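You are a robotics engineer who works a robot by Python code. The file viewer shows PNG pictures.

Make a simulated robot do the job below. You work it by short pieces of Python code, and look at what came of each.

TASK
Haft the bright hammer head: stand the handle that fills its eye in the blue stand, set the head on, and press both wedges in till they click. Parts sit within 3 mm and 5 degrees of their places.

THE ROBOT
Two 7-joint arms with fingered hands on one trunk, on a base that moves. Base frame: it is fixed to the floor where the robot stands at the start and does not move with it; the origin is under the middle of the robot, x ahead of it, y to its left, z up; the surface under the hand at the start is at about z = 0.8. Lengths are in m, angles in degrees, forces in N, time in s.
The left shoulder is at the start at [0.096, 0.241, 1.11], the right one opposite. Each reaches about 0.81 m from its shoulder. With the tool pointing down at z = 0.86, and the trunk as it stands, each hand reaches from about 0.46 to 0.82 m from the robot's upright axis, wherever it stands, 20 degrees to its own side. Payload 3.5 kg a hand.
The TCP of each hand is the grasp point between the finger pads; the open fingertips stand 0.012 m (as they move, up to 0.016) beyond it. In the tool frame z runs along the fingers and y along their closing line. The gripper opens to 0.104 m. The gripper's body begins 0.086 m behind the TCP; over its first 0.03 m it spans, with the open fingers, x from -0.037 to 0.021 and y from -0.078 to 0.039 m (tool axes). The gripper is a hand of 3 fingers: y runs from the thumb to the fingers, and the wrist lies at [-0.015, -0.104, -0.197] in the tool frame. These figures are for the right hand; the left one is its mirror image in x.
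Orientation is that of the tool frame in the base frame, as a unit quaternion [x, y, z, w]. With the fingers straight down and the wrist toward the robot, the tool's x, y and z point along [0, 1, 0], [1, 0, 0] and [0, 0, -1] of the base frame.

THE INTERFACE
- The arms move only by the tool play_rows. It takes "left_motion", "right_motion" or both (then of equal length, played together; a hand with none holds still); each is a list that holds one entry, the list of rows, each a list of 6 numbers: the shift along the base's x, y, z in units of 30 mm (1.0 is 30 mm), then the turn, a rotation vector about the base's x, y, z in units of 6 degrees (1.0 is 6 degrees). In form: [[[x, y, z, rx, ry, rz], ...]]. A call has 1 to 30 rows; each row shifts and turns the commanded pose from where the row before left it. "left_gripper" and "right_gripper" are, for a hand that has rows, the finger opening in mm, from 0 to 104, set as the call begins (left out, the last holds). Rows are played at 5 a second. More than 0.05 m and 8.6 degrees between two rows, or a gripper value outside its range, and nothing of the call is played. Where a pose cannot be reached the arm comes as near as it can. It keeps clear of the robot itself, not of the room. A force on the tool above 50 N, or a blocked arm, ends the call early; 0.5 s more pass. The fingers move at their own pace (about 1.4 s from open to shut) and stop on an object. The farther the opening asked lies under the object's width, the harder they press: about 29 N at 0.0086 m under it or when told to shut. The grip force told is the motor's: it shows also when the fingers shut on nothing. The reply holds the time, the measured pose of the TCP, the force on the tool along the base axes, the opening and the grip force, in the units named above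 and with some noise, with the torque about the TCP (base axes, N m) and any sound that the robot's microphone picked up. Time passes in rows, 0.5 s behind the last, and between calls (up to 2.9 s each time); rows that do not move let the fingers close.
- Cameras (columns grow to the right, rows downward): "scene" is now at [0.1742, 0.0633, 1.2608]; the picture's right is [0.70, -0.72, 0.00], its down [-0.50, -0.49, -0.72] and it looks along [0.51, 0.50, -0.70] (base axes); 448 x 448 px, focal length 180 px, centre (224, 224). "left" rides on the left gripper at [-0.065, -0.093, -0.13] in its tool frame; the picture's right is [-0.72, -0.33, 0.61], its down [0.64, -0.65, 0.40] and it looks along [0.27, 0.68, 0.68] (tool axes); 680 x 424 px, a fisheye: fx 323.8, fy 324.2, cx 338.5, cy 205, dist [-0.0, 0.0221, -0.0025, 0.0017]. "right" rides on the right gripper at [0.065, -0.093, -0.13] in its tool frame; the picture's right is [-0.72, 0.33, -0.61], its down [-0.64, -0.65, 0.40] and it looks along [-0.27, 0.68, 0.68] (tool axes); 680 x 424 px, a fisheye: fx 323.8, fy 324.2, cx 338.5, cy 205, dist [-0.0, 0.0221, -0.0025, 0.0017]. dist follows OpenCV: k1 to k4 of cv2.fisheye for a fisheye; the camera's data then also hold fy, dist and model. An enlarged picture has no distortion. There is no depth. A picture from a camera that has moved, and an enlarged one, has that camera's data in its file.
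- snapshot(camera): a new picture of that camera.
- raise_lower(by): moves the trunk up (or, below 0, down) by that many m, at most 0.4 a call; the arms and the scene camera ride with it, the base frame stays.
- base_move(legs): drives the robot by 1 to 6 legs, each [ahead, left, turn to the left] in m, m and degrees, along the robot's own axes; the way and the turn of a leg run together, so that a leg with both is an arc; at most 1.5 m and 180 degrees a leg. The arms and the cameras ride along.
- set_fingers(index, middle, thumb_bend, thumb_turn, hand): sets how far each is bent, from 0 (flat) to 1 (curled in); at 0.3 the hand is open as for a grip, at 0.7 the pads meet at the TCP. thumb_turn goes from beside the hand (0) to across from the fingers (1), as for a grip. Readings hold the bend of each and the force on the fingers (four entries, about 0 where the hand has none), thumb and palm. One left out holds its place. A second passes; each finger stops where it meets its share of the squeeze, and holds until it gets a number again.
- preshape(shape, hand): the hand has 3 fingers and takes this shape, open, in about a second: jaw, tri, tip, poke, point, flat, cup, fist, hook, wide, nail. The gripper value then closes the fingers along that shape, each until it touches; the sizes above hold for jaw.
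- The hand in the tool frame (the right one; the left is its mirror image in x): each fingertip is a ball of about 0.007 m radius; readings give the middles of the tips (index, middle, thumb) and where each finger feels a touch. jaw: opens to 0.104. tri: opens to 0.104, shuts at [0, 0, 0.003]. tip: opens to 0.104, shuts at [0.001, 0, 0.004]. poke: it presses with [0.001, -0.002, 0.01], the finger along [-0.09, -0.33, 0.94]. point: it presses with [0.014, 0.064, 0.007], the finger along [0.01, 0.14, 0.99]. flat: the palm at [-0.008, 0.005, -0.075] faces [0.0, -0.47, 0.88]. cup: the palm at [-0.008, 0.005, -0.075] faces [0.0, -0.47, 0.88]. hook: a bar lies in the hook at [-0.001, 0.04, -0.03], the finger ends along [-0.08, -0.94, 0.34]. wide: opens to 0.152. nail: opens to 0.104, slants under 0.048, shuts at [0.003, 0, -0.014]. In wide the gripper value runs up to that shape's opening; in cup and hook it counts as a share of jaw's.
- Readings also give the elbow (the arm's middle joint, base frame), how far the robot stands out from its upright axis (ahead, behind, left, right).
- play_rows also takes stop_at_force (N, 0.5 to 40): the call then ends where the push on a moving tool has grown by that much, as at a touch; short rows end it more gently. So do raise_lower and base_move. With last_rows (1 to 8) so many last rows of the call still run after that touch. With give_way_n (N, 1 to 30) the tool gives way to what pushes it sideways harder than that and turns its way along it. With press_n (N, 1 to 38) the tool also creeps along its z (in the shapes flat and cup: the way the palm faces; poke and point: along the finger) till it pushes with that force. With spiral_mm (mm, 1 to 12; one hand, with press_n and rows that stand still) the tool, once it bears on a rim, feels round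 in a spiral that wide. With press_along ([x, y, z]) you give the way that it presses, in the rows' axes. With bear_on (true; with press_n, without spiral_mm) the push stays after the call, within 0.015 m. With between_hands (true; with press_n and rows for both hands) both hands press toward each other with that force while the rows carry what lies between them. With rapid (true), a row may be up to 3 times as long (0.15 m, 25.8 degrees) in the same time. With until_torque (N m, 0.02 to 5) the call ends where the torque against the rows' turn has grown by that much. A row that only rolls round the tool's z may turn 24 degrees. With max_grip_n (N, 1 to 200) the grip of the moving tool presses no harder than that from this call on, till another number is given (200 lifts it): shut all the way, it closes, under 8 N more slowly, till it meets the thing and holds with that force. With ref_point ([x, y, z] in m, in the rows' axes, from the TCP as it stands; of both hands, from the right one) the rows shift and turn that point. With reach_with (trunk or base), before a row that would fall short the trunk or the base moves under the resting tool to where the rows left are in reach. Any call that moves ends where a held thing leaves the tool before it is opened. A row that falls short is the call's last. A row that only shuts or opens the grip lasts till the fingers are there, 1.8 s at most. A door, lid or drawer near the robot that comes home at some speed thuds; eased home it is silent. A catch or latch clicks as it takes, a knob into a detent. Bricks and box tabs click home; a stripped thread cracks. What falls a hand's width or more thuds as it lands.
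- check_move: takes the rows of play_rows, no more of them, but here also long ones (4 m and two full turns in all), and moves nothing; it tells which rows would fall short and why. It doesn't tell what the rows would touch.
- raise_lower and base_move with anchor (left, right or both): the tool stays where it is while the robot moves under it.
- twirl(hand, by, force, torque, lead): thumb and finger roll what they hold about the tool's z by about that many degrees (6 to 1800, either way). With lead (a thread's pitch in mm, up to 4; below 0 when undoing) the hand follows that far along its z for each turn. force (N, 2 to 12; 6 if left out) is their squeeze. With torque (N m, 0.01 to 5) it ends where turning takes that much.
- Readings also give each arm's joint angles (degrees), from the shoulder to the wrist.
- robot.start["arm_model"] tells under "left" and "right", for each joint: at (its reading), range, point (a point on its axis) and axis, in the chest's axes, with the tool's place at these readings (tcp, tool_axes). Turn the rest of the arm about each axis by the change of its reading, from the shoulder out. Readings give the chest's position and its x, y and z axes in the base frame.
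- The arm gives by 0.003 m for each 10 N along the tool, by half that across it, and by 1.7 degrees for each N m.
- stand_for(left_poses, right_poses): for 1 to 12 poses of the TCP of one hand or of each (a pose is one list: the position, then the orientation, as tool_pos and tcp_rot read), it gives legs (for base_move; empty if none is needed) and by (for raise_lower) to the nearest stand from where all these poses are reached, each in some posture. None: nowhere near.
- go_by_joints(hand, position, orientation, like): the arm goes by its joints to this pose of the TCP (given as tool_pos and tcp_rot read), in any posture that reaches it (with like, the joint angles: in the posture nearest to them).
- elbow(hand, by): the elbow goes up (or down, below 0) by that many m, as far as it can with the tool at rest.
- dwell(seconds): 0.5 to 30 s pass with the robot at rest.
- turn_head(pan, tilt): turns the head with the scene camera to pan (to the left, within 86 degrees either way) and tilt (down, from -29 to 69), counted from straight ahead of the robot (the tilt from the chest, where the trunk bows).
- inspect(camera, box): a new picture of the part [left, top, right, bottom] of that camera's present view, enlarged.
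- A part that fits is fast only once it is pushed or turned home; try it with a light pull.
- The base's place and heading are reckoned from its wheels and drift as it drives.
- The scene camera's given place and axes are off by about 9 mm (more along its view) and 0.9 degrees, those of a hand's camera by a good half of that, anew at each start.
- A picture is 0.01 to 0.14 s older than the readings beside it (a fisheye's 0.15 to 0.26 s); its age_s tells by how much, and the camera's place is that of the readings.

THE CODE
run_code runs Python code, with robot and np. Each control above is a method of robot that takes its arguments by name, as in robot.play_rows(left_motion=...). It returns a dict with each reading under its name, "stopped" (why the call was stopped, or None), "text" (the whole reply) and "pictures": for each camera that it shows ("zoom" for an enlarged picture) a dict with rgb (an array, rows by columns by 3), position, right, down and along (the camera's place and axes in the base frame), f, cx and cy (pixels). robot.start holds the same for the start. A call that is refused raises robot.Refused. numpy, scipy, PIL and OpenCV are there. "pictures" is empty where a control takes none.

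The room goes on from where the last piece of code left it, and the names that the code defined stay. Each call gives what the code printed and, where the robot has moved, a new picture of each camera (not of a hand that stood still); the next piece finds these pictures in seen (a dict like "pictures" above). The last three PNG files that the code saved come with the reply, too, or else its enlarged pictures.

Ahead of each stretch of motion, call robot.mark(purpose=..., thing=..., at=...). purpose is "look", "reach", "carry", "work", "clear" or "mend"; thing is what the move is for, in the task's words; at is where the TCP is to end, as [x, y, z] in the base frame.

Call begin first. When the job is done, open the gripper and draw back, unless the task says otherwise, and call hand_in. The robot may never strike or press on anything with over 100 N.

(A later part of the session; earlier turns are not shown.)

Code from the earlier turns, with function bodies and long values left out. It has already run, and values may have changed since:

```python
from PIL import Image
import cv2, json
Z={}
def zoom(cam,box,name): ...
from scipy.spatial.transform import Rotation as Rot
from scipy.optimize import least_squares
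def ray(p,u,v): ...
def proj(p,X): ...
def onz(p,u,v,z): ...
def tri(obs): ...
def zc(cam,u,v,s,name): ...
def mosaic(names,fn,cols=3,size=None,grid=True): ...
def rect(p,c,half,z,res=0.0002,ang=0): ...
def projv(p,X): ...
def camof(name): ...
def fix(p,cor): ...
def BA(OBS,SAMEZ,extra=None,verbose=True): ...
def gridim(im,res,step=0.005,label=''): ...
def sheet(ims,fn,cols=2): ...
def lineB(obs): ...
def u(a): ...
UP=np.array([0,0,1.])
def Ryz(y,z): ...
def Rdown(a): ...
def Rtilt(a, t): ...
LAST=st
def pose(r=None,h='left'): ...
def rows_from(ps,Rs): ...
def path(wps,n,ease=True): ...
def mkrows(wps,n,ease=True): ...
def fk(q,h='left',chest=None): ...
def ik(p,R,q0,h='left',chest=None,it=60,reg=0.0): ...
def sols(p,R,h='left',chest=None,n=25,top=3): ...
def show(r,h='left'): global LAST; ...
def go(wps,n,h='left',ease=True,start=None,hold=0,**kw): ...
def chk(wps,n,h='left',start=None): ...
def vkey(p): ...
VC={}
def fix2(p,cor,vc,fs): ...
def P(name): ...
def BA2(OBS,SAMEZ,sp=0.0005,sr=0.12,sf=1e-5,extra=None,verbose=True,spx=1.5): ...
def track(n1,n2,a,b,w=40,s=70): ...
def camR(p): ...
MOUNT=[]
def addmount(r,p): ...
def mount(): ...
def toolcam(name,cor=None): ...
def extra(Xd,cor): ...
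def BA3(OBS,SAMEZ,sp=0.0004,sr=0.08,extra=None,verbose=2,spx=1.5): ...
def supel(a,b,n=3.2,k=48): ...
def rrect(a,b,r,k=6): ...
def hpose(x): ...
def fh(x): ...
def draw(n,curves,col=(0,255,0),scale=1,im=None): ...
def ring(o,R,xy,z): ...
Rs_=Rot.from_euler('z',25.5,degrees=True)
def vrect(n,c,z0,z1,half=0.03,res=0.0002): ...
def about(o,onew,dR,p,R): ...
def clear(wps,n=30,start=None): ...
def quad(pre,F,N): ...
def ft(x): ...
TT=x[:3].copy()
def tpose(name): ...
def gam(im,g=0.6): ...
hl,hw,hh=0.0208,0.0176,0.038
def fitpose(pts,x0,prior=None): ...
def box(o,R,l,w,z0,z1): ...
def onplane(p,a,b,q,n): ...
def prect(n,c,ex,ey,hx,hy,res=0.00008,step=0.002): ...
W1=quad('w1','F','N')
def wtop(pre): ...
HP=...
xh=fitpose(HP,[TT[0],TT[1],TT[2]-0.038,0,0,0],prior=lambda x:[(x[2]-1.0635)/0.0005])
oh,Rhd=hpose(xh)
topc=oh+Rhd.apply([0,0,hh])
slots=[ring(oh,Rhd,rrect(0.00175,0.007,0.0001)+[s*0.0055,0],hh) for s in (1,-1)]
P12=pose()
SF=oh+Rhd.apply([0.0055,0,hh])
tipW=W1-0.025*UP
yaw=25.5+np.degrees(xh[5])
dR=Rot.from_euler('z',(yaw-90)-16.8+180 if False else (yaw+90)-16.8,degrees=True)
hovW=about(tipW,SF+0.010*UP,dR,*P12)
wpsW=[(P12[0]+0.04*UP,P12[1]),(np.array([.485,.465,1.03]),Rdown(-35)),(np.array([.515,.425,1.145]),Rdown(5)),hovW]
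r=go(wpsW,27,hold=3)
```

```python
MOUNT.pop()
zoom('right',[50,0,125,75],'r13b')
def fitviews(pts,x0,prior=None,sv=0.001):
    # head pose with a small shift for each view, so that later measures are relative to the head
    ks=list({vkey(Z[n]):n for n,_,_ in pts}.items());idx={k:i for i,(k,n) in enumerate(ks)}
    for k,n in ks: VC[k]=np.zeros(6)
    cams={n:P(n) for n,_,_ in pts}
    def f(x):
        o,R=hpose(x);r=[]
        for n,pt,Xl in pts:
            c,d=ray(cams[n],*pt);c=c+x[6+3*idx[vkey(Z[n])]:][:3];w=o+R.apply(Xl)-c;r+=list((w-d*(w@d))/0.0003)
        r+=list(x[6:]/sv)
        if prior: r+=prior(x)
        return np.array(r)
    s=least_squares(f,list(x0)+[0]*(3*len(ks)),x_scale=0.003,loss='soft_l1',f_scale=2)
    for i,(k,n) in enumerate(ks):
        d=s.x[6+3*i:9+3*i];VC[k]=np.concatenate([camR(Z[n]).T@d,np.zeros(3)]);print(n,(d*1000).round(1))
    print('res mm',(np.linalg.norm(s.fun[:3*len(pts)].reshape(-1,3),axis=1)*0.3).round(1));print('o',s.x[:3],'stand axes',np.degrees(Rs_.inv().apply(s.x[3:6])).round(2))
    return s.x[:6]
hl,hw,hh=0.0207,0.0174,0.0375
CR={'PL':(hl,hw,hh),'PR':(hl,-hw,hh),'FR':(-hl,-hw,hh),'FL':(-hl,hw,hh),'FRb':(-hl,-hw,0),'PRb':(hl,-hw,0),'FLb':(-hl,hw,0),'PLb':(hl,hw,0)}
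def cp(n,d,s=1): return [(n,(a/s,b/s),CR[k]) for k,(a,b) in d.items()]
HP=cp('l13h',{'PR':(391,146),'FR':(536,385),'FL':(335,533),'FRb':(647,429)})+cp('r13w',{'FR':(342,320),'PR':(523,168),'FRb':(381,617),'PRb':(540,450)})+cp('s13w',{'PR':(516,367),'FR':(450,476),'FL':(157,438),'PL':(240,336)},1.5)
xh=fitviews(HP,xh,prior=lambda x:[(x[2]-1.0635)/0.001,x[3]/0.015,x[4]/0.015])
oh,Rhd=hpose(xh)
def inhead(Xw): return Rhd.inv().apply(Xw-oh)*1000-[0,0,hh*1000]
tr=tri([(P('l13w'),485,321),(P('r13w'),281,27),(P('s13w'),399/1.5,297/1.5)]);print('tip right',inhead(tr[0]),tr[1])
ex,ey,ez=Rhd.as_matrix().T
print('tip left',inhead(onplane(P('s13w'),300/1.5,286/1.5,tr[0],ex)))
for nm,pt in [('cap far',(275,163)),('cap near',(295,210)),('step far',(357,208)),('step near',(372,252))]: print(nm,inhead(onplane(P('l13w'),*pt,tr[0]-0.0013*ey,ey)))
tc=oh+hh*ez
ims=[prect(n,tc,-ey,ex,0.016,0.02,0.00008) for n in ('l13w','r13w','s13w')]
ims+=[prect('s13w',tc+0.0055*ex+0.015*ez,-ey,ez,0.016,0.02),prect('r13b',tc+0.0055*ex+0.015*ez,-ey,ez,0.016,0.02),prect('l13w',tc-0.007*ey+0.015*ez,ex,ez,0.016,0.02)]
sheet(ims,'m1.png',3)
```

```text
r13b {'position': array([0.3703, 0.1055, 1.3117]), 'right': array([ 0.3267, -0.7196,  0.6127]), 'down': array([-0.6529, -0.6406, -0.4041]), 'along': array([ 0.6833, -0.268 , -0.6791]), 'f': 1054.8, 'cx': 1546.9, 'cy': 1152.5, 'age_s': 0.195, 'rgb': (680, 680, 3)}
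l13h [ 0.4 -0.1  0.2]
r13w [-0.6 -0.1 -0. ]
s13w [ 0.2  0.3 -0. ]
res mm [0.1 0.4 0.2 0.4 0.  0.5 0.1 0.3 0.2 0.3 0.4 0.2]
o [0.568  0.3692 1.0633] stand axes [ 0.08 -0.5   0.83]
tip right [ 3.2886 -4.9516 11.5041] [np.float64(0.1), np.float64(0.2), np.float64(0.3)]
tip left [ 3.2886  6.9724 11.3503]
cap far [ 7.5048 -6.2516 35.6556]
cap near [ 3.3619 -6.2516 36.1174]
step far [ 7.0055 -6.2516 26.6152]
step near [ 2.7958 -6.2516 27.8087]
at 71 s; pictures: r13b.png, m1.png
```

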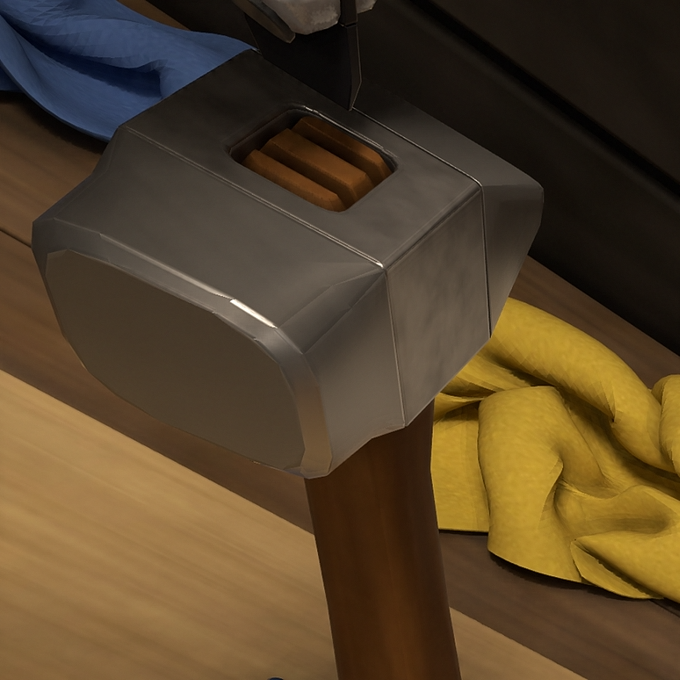

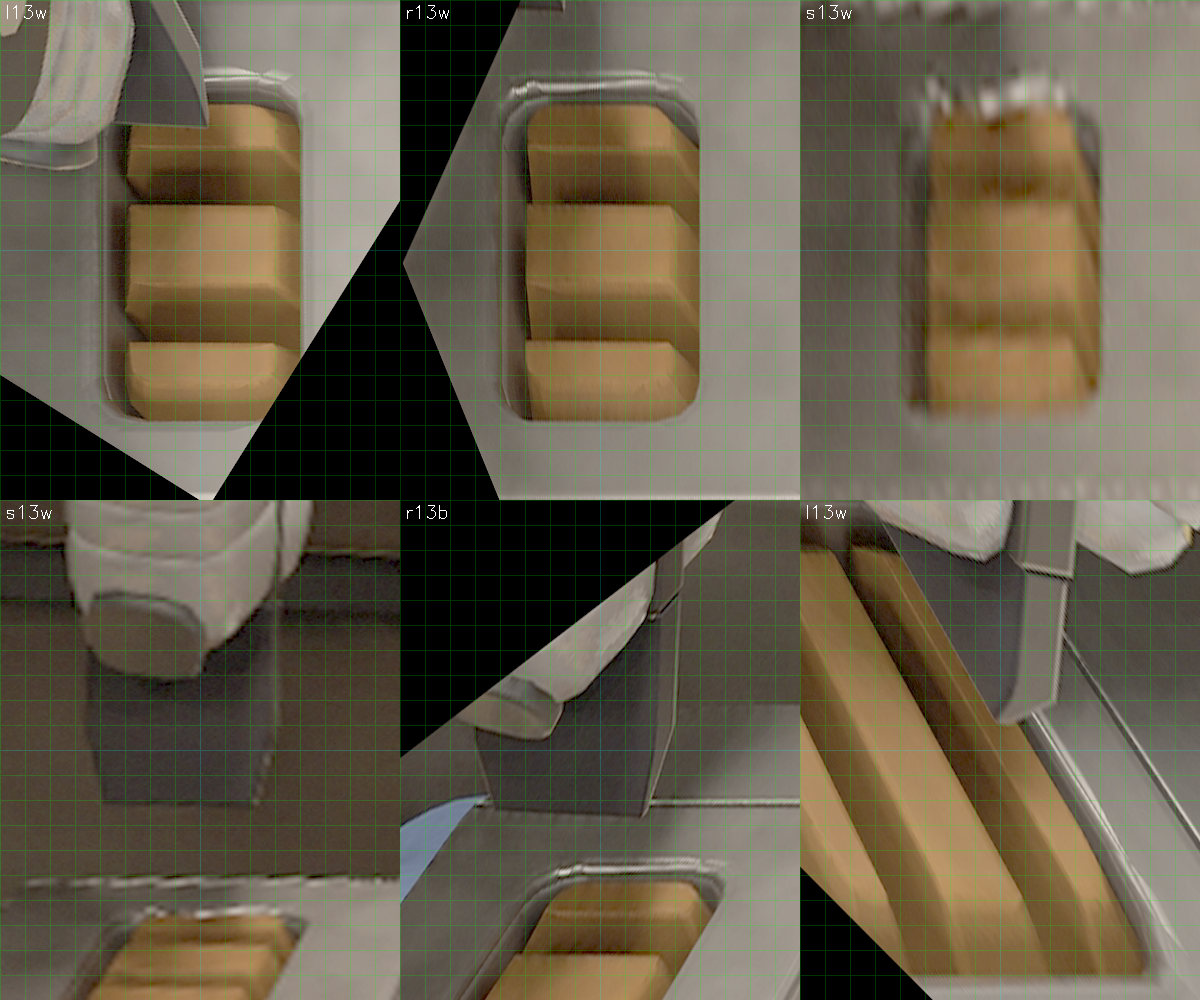

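```python
p,R=pose()
def fromhead(v): return oh+Rhd.apply(np.array(v)/1000.+[0,0,hh])
tip=fromhead([3.6,1.0,11.4])
dR=Rot.from_rotvec(Rhd.apply(np.radians([-0.4,-4.2,3.0])))
w1=about(tip,fromhead([5.8,0,3.0]),dR,p,R)
w2=(w1[0]-0.013*ez,w1[1])
robot.mark(purpose='carry',thing='first wedge',at=[float(a) for a in w2[0]])
rows=rows_from(*path([(p,R),w1],4,False))+rows_from(*path([w1,w2],8,False))+[[0.]*6]*3
r=show(robot.play_rows(left_motion=[rows],stop_at_force=3))
print(w2[0],r.get('left_mean force'),r.get('left_touch'))
zc('left',360,272,70,'l14w');zc('scene',248,130,32,'s14w');zoom('right',[62,0,112,50],'r14w')
sheet([gam(Z['l14w']['rgb']),gam(Z['r14w']['rgb']),gam(cv2.resize(Z['s14w']['rgb'],None,fx=1.5,fy=1.5,interpolation=cv2.INTER_CUBIC))],'m1.png')
```

```text
stopped None
time_s 74.1
left_tool_pos [0.574, 0.3714, 1.1152]
left_tcp_rot [0.507, 0.861, 0.03, 0.022]
left_contact_force [-0.5, 0.2, 0.2]
left_ft_torque [-0.02, 0.01, -0.02]
left_finger_gap 0.0011
left_grasp_force 9.6
left_finger forces [9.7, 0.0, 0.0, 0.0, 9.8, 0.1]
left_fingertips [[-0.0007, 0.0065, 0.0033], [0.009, -0.0029, -0.0589], [0.0003, -0.0074, 0.0025]]
left_joint angles [110.2, 56.0, -61.9, 98.2, 59.3, -105.7, 57.6]
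left_elbow [0.2841, 0.4752, 1.1473]
chest position [0.0764, -0.0009, 1.1128]
[0.5749 0.371  1.1158] [0.03, -0.29, -0.15] [[-0.0017, 0.002, 0.0046], None, [-0.0009, -0.0016, 0.0036]]
r14w {'position': array([0.3703, 0.1055, 1.3116]), 'right': array([ 0.3267, -0.7197,  0.6126]), 'down': array([-0.653 , -0.6406, -0.4041]), 'along': array([ 0.6833, -0.268 , -0.6792]), 'f': 1540.5, 'cx': 2094.3, 'cy': 1598.7, 'age_s': 0.201, 'rgb': (680, 680, 3)}
at 74 s; pictures: scene, left, r14w.png, m1.png
```

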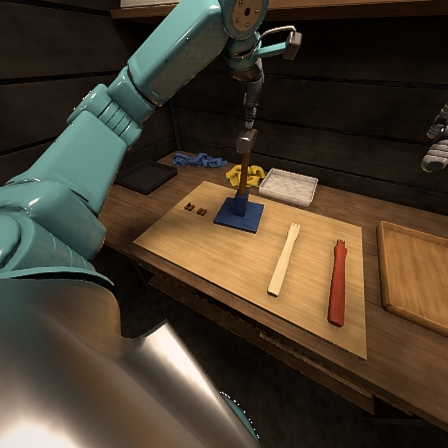

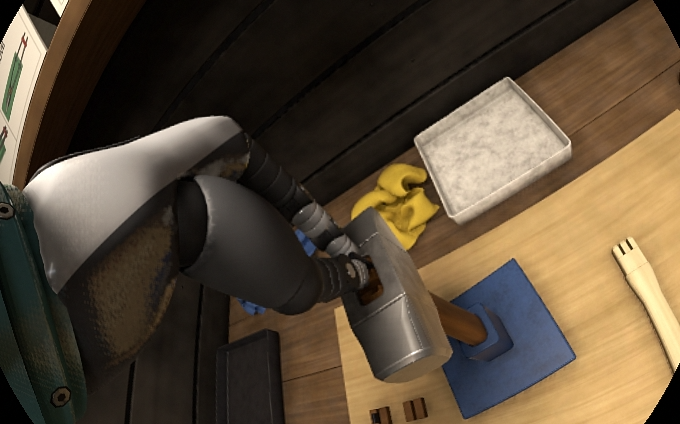

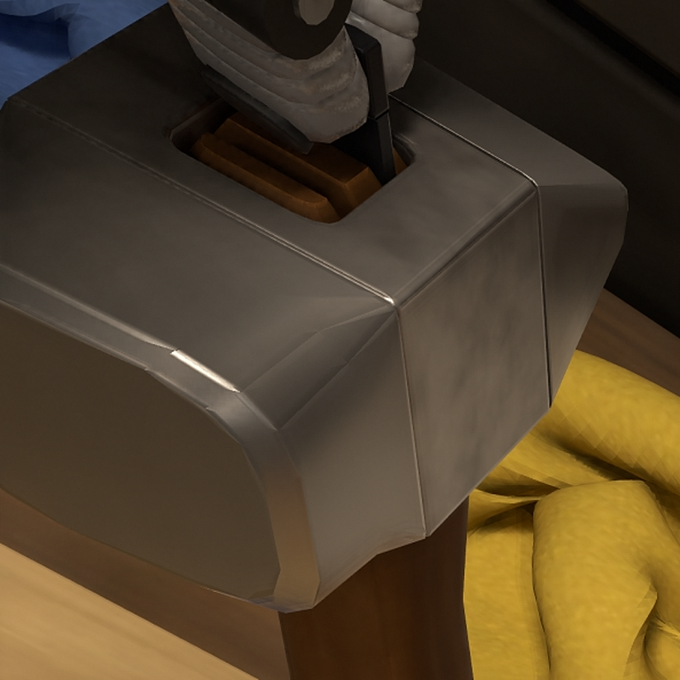

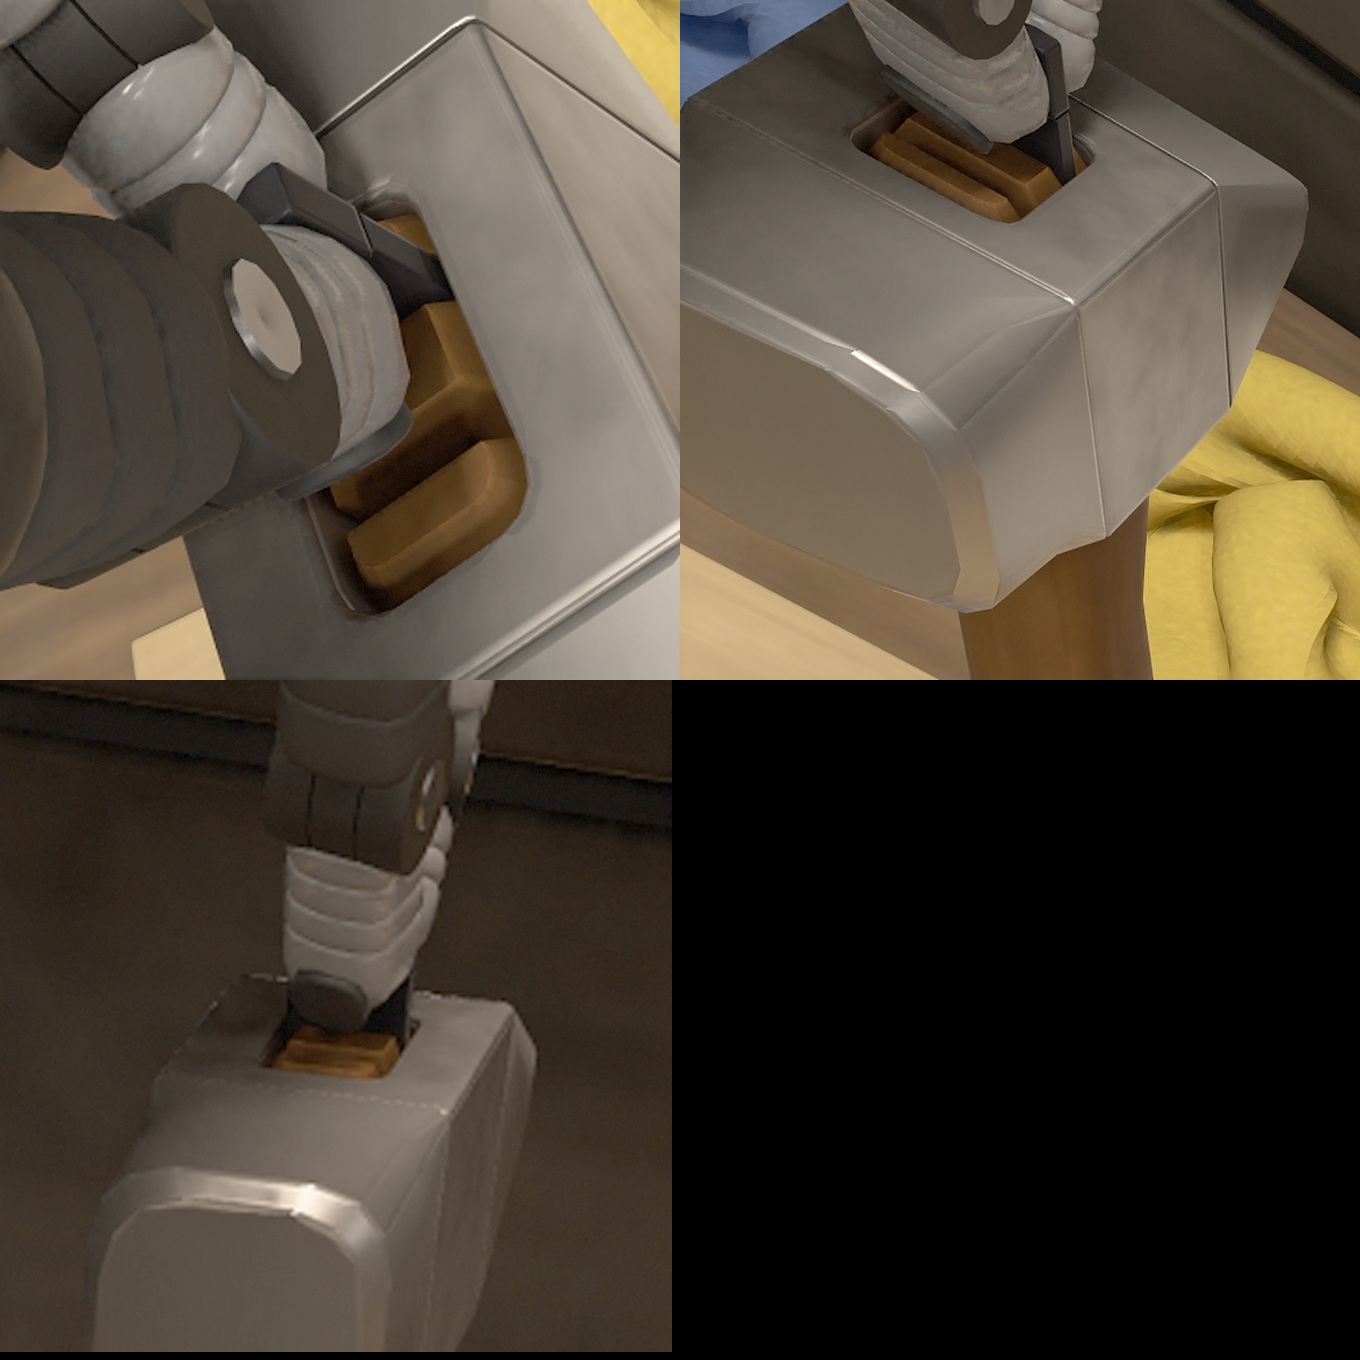

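```python
p,R=pose()
fd=np.array([0.09,-0.33,0.94]);fd/=np.linalg.norm(fd);pk=np.array([-0.001,-0.002,0.01])
def align(a,b):
    c=np.cross(a,b);return Rot.from_rotvec(c/np.linalg.norm(c)*np.arctan2(np.linalg.norm(c),a@b))
Rpk=align(R.apply(fd),-UP)*R
capF=fromhead([5.8,0,14.5])
pre=(capF+0.016*UP-Rpk.apply(pk),Rpk)
chk([(p+0.018*UP,R),pre,(pre[0]-0.025*UP,Rpk)],12)
robot.mark(purpose='clear',thing='first wedge',at=[float(a) for a in pre[0]])
r=show(robot.play_rows(left_motion=[[[0.]*6]*2],left_gripper=20))
assert r['left_finger_gap']>0.014
r=go([(p+0.016*UP,R),pre],7)
r=show(robot.preshape(shape='poke',hand='left'))
zc('left',370,280,110,'l15w');zc('scene',248,128,32,'s15w');zoom('right',[55,0,120,65],'r15w')
sheet([gam(Z['l15w']['rgb']),gam(Z['r15w']['rgb']),gam(cv2.resize(Z['s15w']['rgb'],None,fx=1.5,fy=1.5,interpolation=cv2.INTER_CUBIC))],'m1.png')
```

```text
every row is in reach
left fingertips at the last pose, as now bent (base frame): [[0.577, 0.376, 1.115], [0.544, 0.375, 1.17], [0.565, 0.37, 1.111]]
stopped None
time_s 76.0
left_tool_pos [0.574, 0.3714, 1.1153]
left_tcp_rot [0.507, 0.861, 0.03, 0.022]
left_contact_force [-0.4, 0.4, 0.4]
left_ft_torque [0.04, 0.0, 0.0]
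left_finger_gap 0.0186
left_grasp_force 0.1
left_finger forces [0.1, 0.0, 0.0, 0.1, 0.1, 0.0]
left_fingertips [[0.0002, 0.0165, 0.0042], [0.0088, -0.0039, -0.0482], [-0.0004, -0.0177, 0.0024]]
left_joint angles [110.2, 56.0, -61.9, 98.2, 59.3, -105.7, 57.6]
left_elbow [0.2841, 0.4752, 1.1473]
chest position [0.0764, -0.0009, 1.1128]
rows 7 max step mm 11.3 deg 3.4
stopped None
time_s 77.7
left_tool_pos [0.5705, 0.3732, 1.1403]
left_tcp_rot [0.5, 0.849, 0.119, 0.125]
left_contact_force [-0.2, 0.4, -0.7]
left_ft_torque [0.0, 0.02, 0.0]
left_finger_gap 0.0186
left_grasp_force 0.0
left_finger forces [0.0, 0.0, 0.0, 0.0, 0.1, 0.1]
left_fingertips [[0.0002, 0.0165, 0.0042], [0.009, -0.004, -0.0476], [-0.0004, -0.0177, 0.0024]]
left_joint angles [107.9, 62.4, -59.3, 111.8, 51.4, -99.4, 64.6]
left_elbow [0.258, 0.4957, 1.1374]
chest position [0.0762, -0.0008, 1.1128]
stopped None
time_s 79.3
left_tool_pos [0.5707, 0.3732, 1.1403]
left_tcp_rot [0.5, 0.849, 0.119, 0.125]
left_contact_force [-0.6, 0.9, 0.2]
left_ft_torque [-0.03, -0.03, -0.01]
left_finger_gap 0.0001
left_grasp_force 0.0
left_finger forces [0.0, 0.0, 0.0, 0.1, 0.0, 0.1]
left_fingertips [[-0.0015, 0.0037, 0.0042], [0.009, -0.0042, -0.044], [-0.0106, 0.0003, -0.0371]]
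left_joint angles [107.9, 62.4, -59.3, 111.8, 51.5, -99.4, 64.6]
left_elbow [0.258, 0.4957, 1.1374]
chest position [0.0763, -0.0009, 1.1128]
r15w {'position': array([0.3703, 0.1055, 1.3116]), 'right': array([ 0.3267, -0.7197,  0.6126]), 'down': array([-0.653 , -0.6406, -0.4041]), 'along': array([ 0.6833, -0.268 , -0.6792]), 'f': 1207.0, 'cx': 1714.7, 'cy': 1290.3, 'age_s': 0.209, 'rgb': (680, 680, 3)}
at 79 s; pictures: scene, left, r15w.png, m1.png
```

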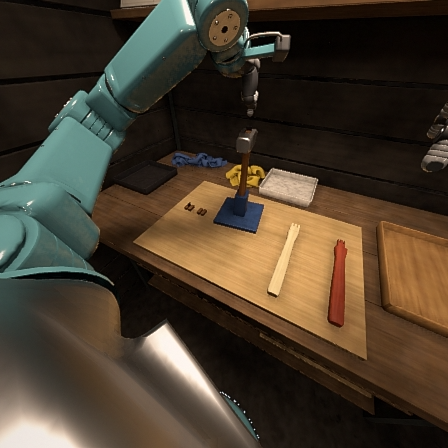

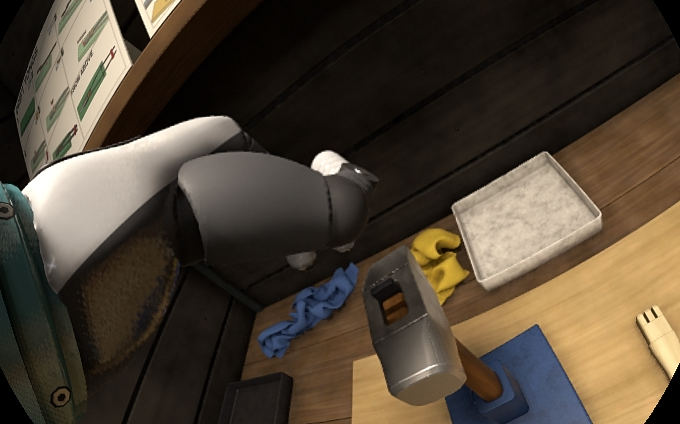

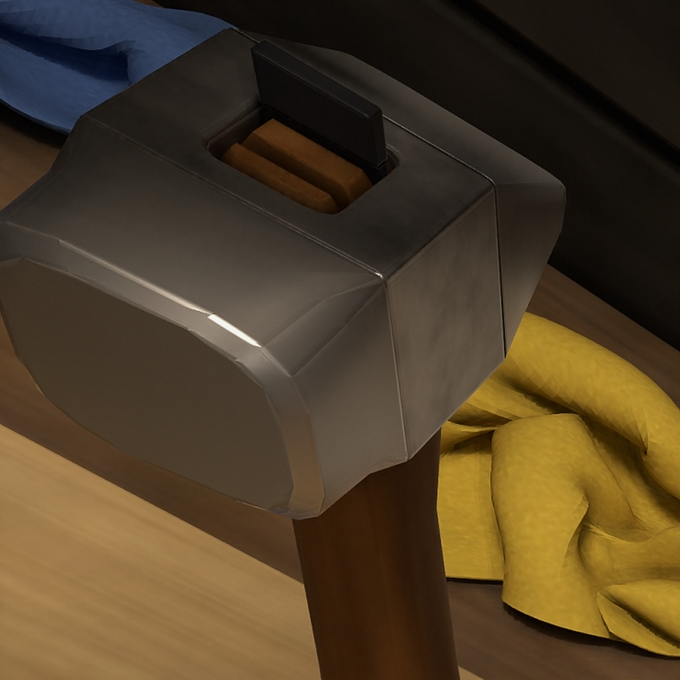

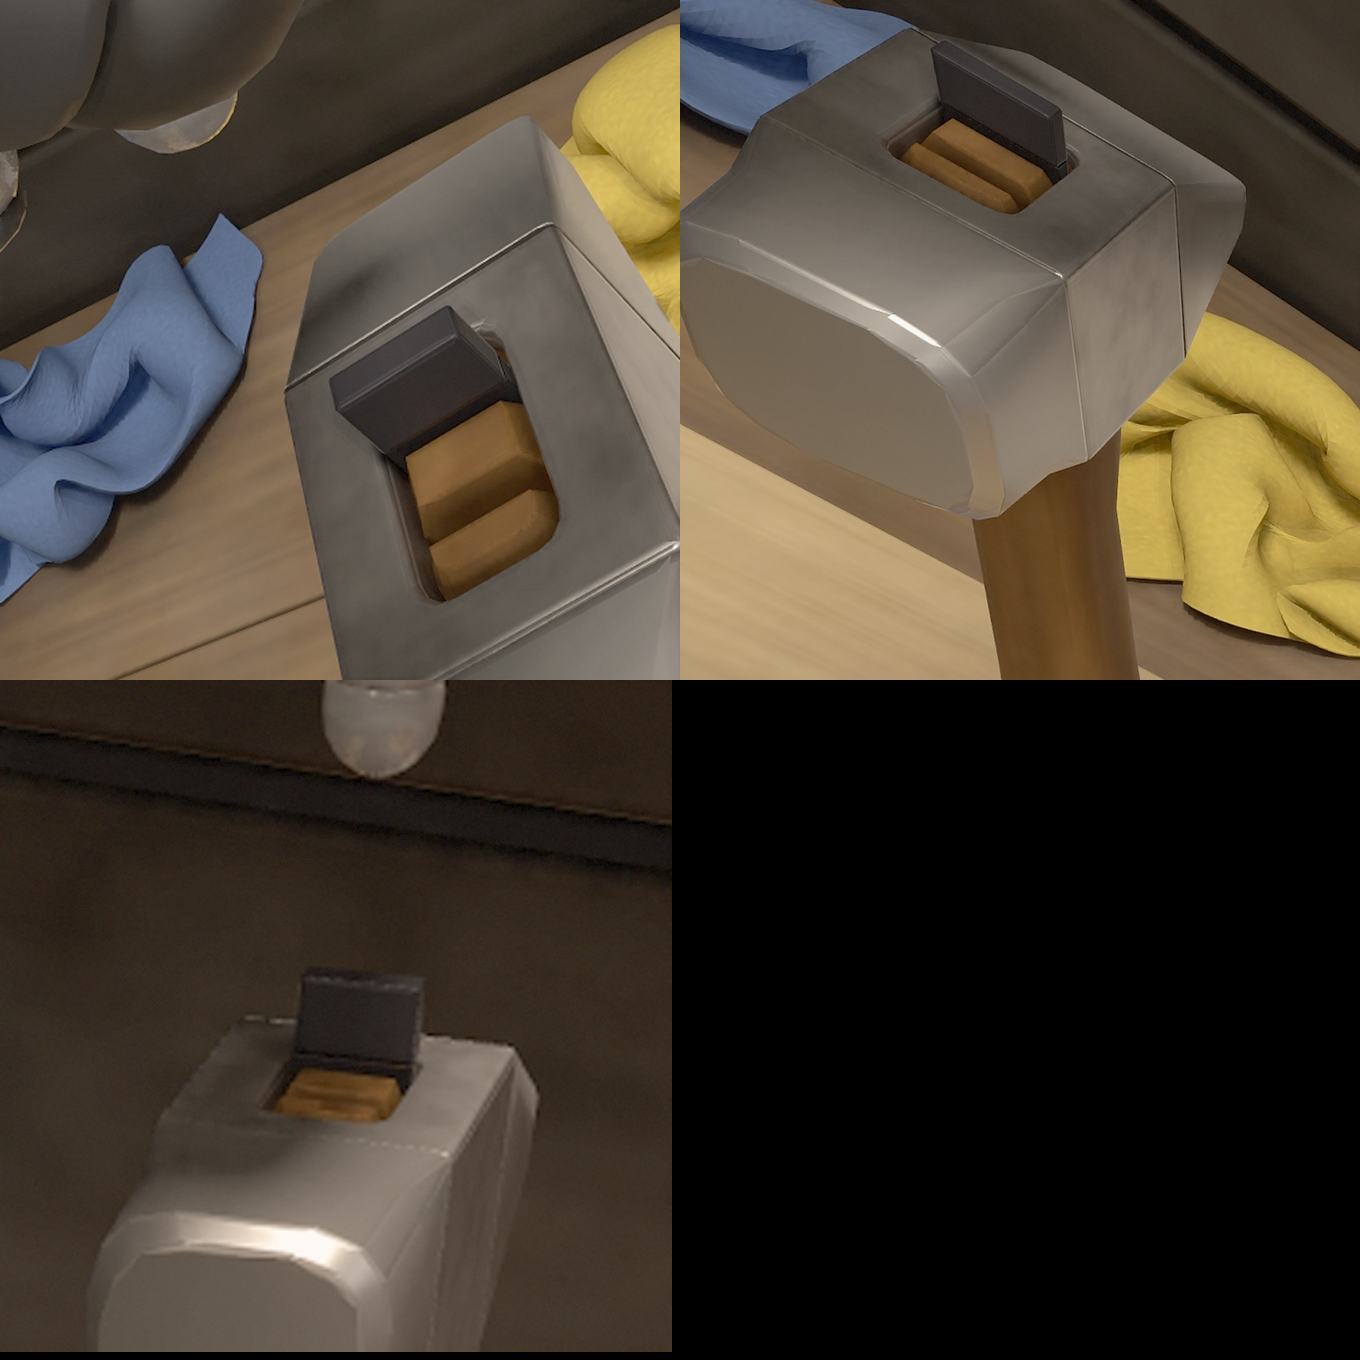

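```python
HP=cp('l15w',{'PR':(550,226),'FR':(676,545),'PL':(286,392)})+cp('r15w',{'FR':(383,279),'PR':(494,183),'FRb':(408,459),'PRb':(505,355),'FL':(80,116),'PL':(231,29)})+cp('s15w',{'PR':(514,367),'FR':(447,476),'FL':(156,438),'PL':(240,336)},1.5)
xh=fitviews(HP,xh,prior=lambda x:[(x[2]-1.0635)/0.001,x[3]/0.015,x[4]/0.015])
oh,Rhd=hpose(xh);ex,ey,ez=Rhd.as_matrix().T
cs=[tri([(P('l15w'),*a),(P('r15w'),*b)]) for a,b in [((449,306),(380,108)),((460,336),(370,118)),((336,408),(252,49)),((330,381),(263,40))]]
for c in cs: print(inhead(c[0]),c[1])
cap1=np.mean([c[0] for c in cs],0);print('cap',inhead(cap1))
p,R=pose();ft_=p+R.apply(LAST['left_fingertips'][0]);print('finger by reading',inhead(ft_))
print('by left cam',inhead(tpose('l15w')[0]+tpose('l15w')[1].apply(LAST['left_fingertips'][0])+camR(Z['l15w'])@VC[vkey(Z['l15w'])][:3]))
zc('scene',250,118,32,'s15f')
tc=oh+hh*ez
sheet([prect('s15f',tc+0.0058*ex+0.025*ez,-ey,ez,0.016,0.024),prect('l15w',tc+0.025*ez+0.0058*ex,ex,ez,0.024,0.024)],'m1.png')
```

```text
l15w [-0.  -0.2  0.3]
r15w [-0.1 -0.   0.2]
s15w [0.1 0.2 0. ]
res mm [0.3 0.4 0.2 0.3 0.4 0.3 0.7 0.3 0.3 0.2 0.2 0.4 0.1]
o [0.5688 0.3699 1.0629] stand axes [-0.04 -0.55  0.78]
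[ 7.095  -8.013  10.8581] [np.float64(0.2), np.float64(0.2)]
[ 3.1251 -8.134  10.7312] [np.float64(0.1), np.float64(0.1)]
[5.0355 7.2931 9.3758] [np.float64(0.1), np.float64(0.1)]
[ 7.7963  6.9053 10.1599] [np.float64(0.1), np.float64(0.1)]
cap [ 5.763  -0.4871 10.2812]
finger by reading [ 8.7657  0.4684 37.1946]
by left cam [ 7.7683  0.5323 38.6916]
at 79 s; pictures: m1.png
```

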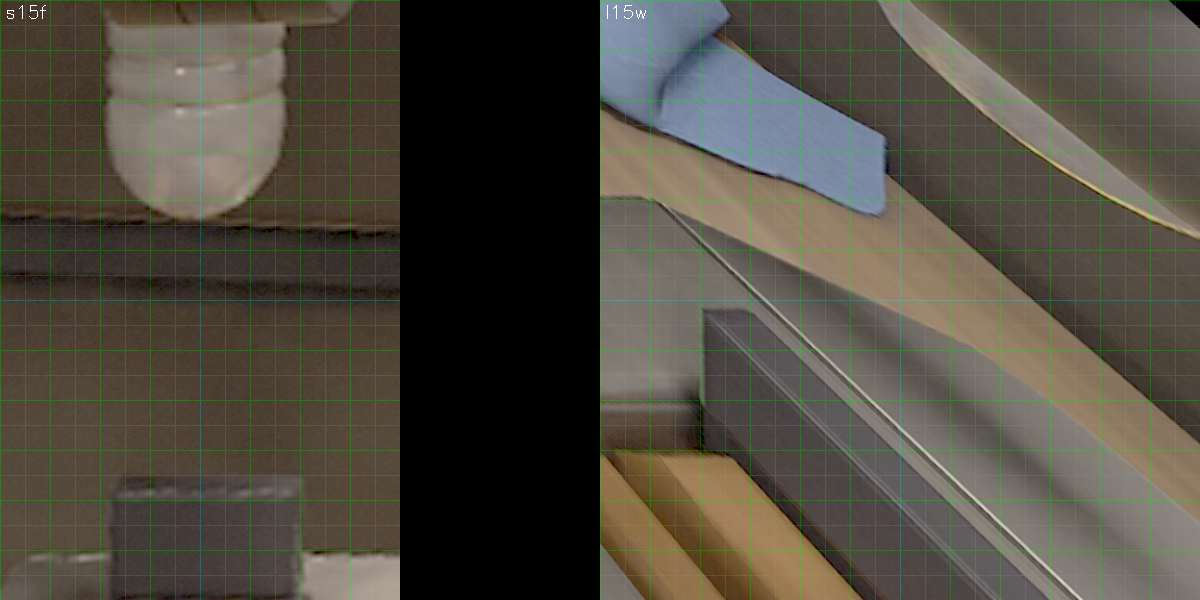

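```python
p,R=pose()
a=p+Rhd.apply([-0.0014,-0.0007,-0.015])
robot.mark(purpose='work',thing='first wedge',at=[float(v) for v in a-0.008*UP])
rows=rows_from(*path([(p,R),(a,R)],4,False))+[[0,0,-0.0015/0.03,0,0,0]]*6
r=show(robot.play_rows(left_motion=[rows],stop_at_force=3))
p,R=pose();print(r.get('left_touch'));
if r.get('left_touch') and r['left_touch'][0]: print('touch in head',inhead(p+R.apply(r['left_touch'][0])))
print('tip',inhead(p+R.apply(r['left_fingertips'][0])))
zc('left',355,265,90,'l16w');zc('scene',248,128,32,'s16w');zoom('right',[55,0,120,65],'r16w')
sheet([gam(Z['l16w']['rgb']),gam(Z['r16w']['rgb']),gam(cv2.resize(Z['s16w']['rgb'],None,fx=1.5,fy=1.5,interpolation=cv2.INTER_CUBIC))],'m1.png')
```

```text
stopped stopped in row 10 (left hand): the force on the tool changed by as much as was asked; the commanded pose now lies on the row's line, as far along as the tool got
time_s 82.0
left_tool_pos [0.5705, 0.372, 1.1202]
left_tcp_rot [0.499, 0.849, 0.12, 0.126]
left_contact_force [0.0, 0.0, 1.5]
left_ft_torque [-0.01, 0.03, 0.01]
left_finger_gap 0.0001
left_grasp_force 0.0
left_finger forces [1.3, 0.0, 0.1, 0.0, 0.0, 0.0]
left_fingertips [[-0.0014, 0.0019, 0.003], [0.0093, -0.0042, -0.0474], [-0.0061, -0.0023, -0.0418]]
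left_joint angles [104.7, 64.0, -59.7, 114.6, 50.2, -97.7, 66.9]
left_elbow [0.2515, 0.4985, 1.1283]
chest position [0.0762, -0.001, 1.1128]
[[-0.0001, 0.001, 0.01], None, None]
touch in head [ 7.1547  0.2785 10.6539]
tip [ 5.7771 -0.419  17.6621]
r16w {'position': array([0.3701, 0.1054, 1.3116]), 'right': array([ 0.3267, -0.7197,  0.6126]), 'down': array([-0.653 , -0.6405, -0.4042]), 'along': array([ 0.6833, -0.268 , -0.6791]), 'f': 1207.0, 'cx': 1714.7, 'cy': 1290.3, 'age_s': 0.201, 'rgb': (680, 680, 3)}
at 82 s; pictures: scene, left, r16w.png, m1.png
```

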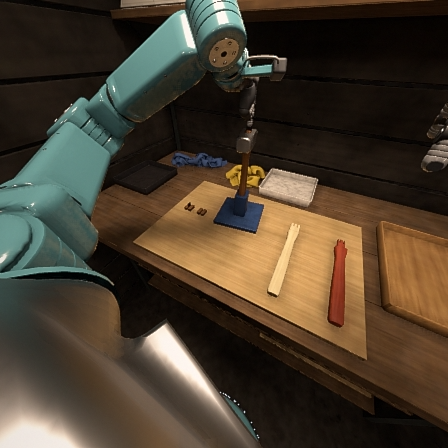

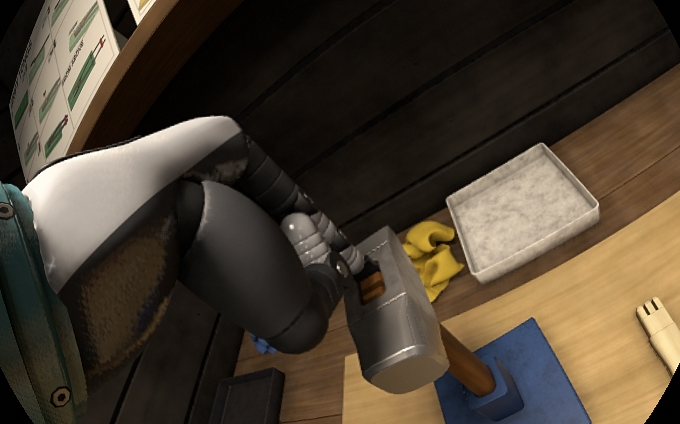

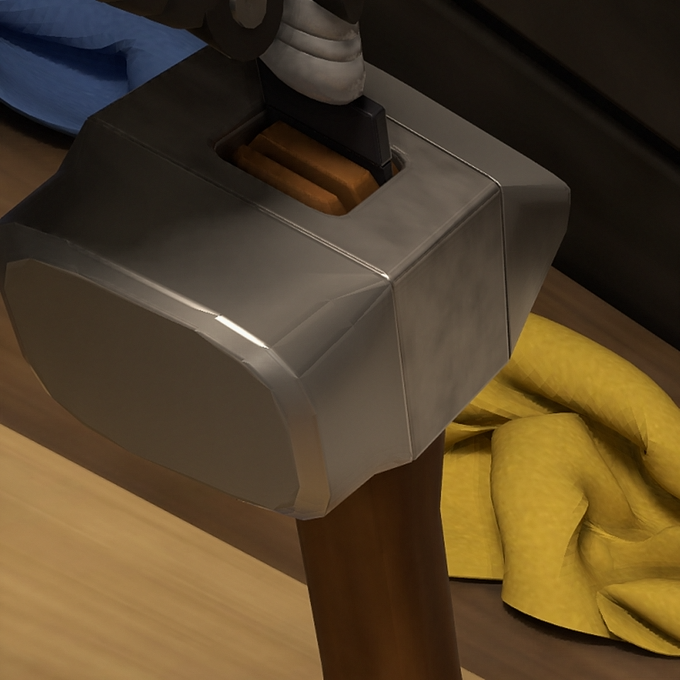

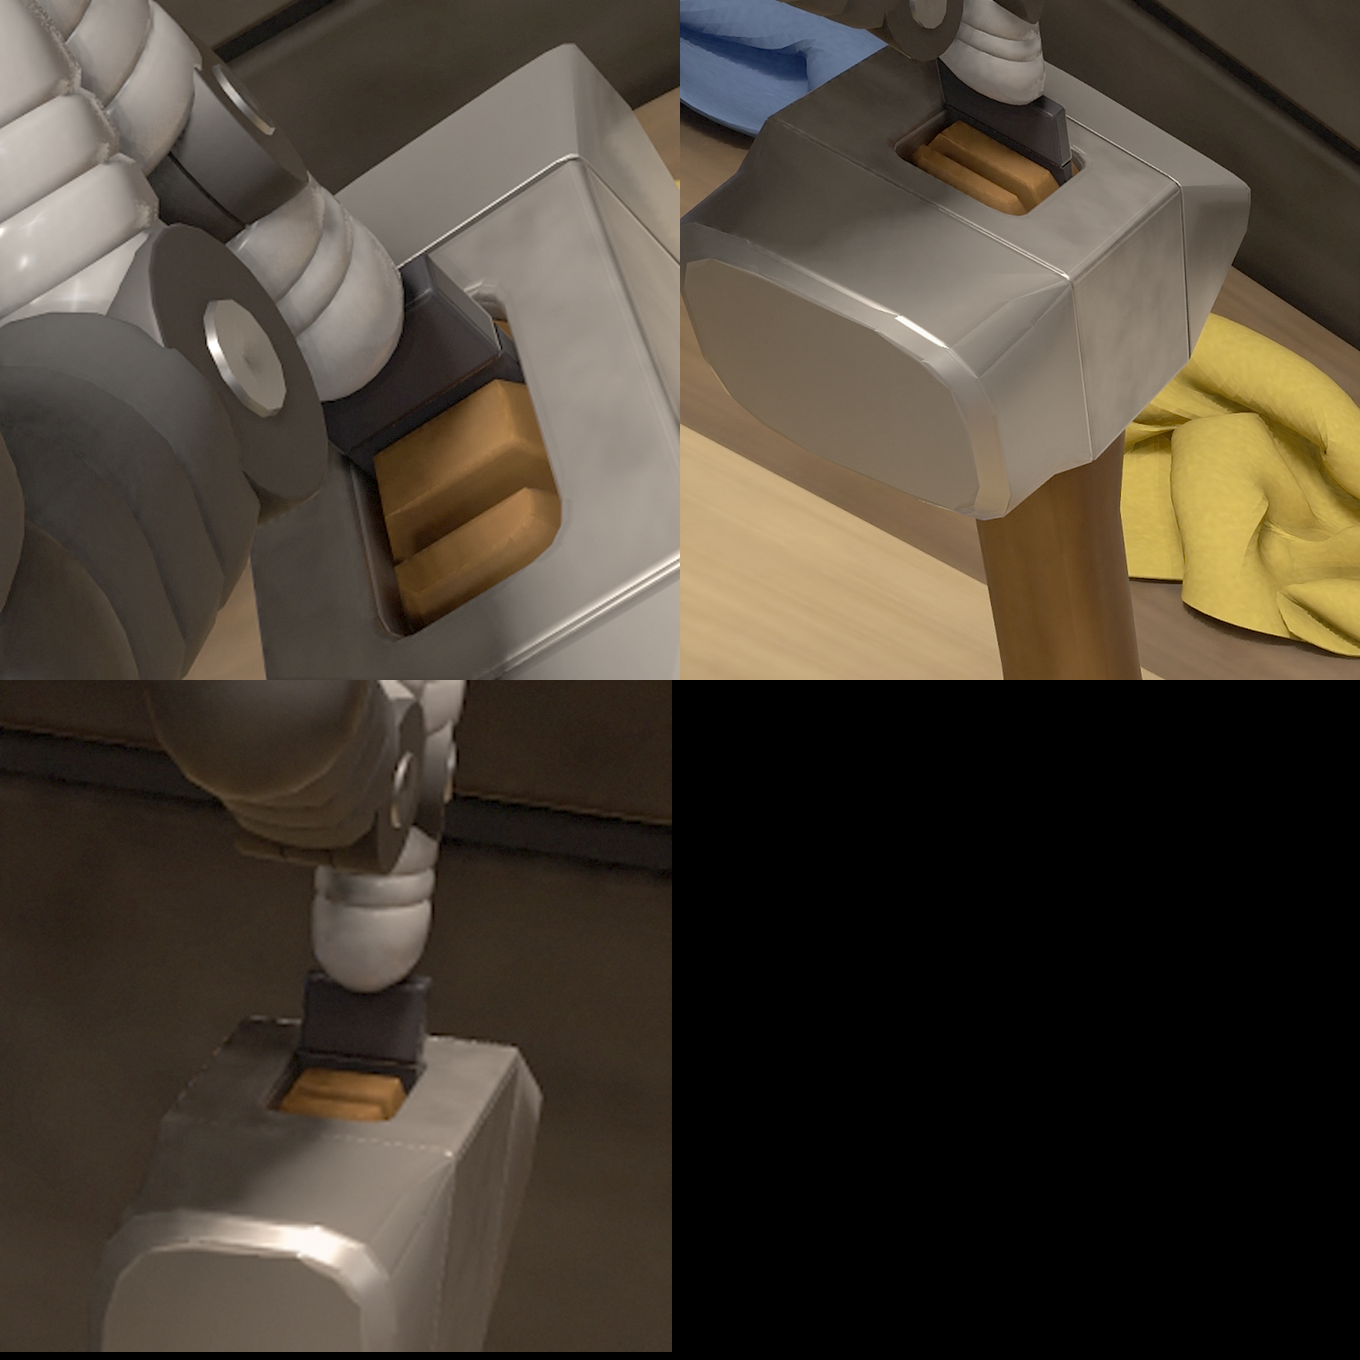

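```python
def report(r,tag):
    p,R=pose()
    print(r['text'].split('\n')[0]);print([l for l in r['text'].split('\n') if any(w in l.lower() for w in ('sound','click','heard','mean force','press'))])
    if r.get('left_touch') and r['left_touch'][0]: print('touch in head',inhead(p+R.apply(r['left_touch'][0])))
    print('tip',inhead(p+R.apply(r['left_fingertips'][0])))
    zc('left',355,265,90,'l%sw'%tag);zc('scene',248,128,32,'s%sw'%tag);zoom('right',[55,0,120,65],'r%sw'%tag)
    sheet([gam(Z['l%sw'%tag]['rgb']),gam(Z['r%sw'%tag]['rgb']),gam(cv2.resize(Z['s%sw'%tag]['rgb'],None,fx=1.5,fy=1.5,interpolation=cv2.INTER_CUBIC))],'m1.png')
r=show(robot.play_rows(left_motion=[[[0.]*6]*6],press_n=20,press_along=[0,0,-1]))
report(r,'17')
```

```text
stopped None
time_s 83.8
left_tool_pos [0.5676, 0.3709, 1.1175]
left_tcp_rot [0.497, 0.848, 0.127, 0.134]
left_contact_force [0.9, 0.6, 20.5]
left_ft_torque [0.11, -0.11, -0.01]
left_finger_gap 0.0001
left_grasp_force 0.0
left_finger forces [20.4, 0.0, 0.0, 0.1, 0.0, 0.1]
left_fingertips [[-0.002, 0.002, 0.0029], [0.0093, -0.0042, -0.0474], [-0.0061, -0.0023, -0.0418]]
left_joint angles [103.7, 64.8, -59.5, 115.9, 49.1, -96.7, 67.9]
left_elbow [0.2428, 0.5057, 1.1253]
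chest position [0.0765, -0.0021, 1.1126]
time_s: 83.8
['left_mean force: [-0.48, 0.06, 15.32]', 'right_mean force: [-0.09, -0.21, 0.1]', 'heard: snap']
touch in head [6.6635 1.8903 8.7472]
tip [ 2.7899 -0.7073 15.2478]
r17w {'position': array([0.3684, 0.1052, 1.3137]), 'right': array([ 0.3244, -0.7203,  0.6132]), 'down': array([-0.6536, -0.6393, -0.4052]), 'along': array([ 0.6838, -0.2693, -0.6781]), 'f': 1207.0, 'cx': 1714.7, 'cy': 1290.3, 'age_s': 0.204, 'rgb': (680, 680, 3)}
at 84 s; pictures: scene, r17w.png, m1.png
```

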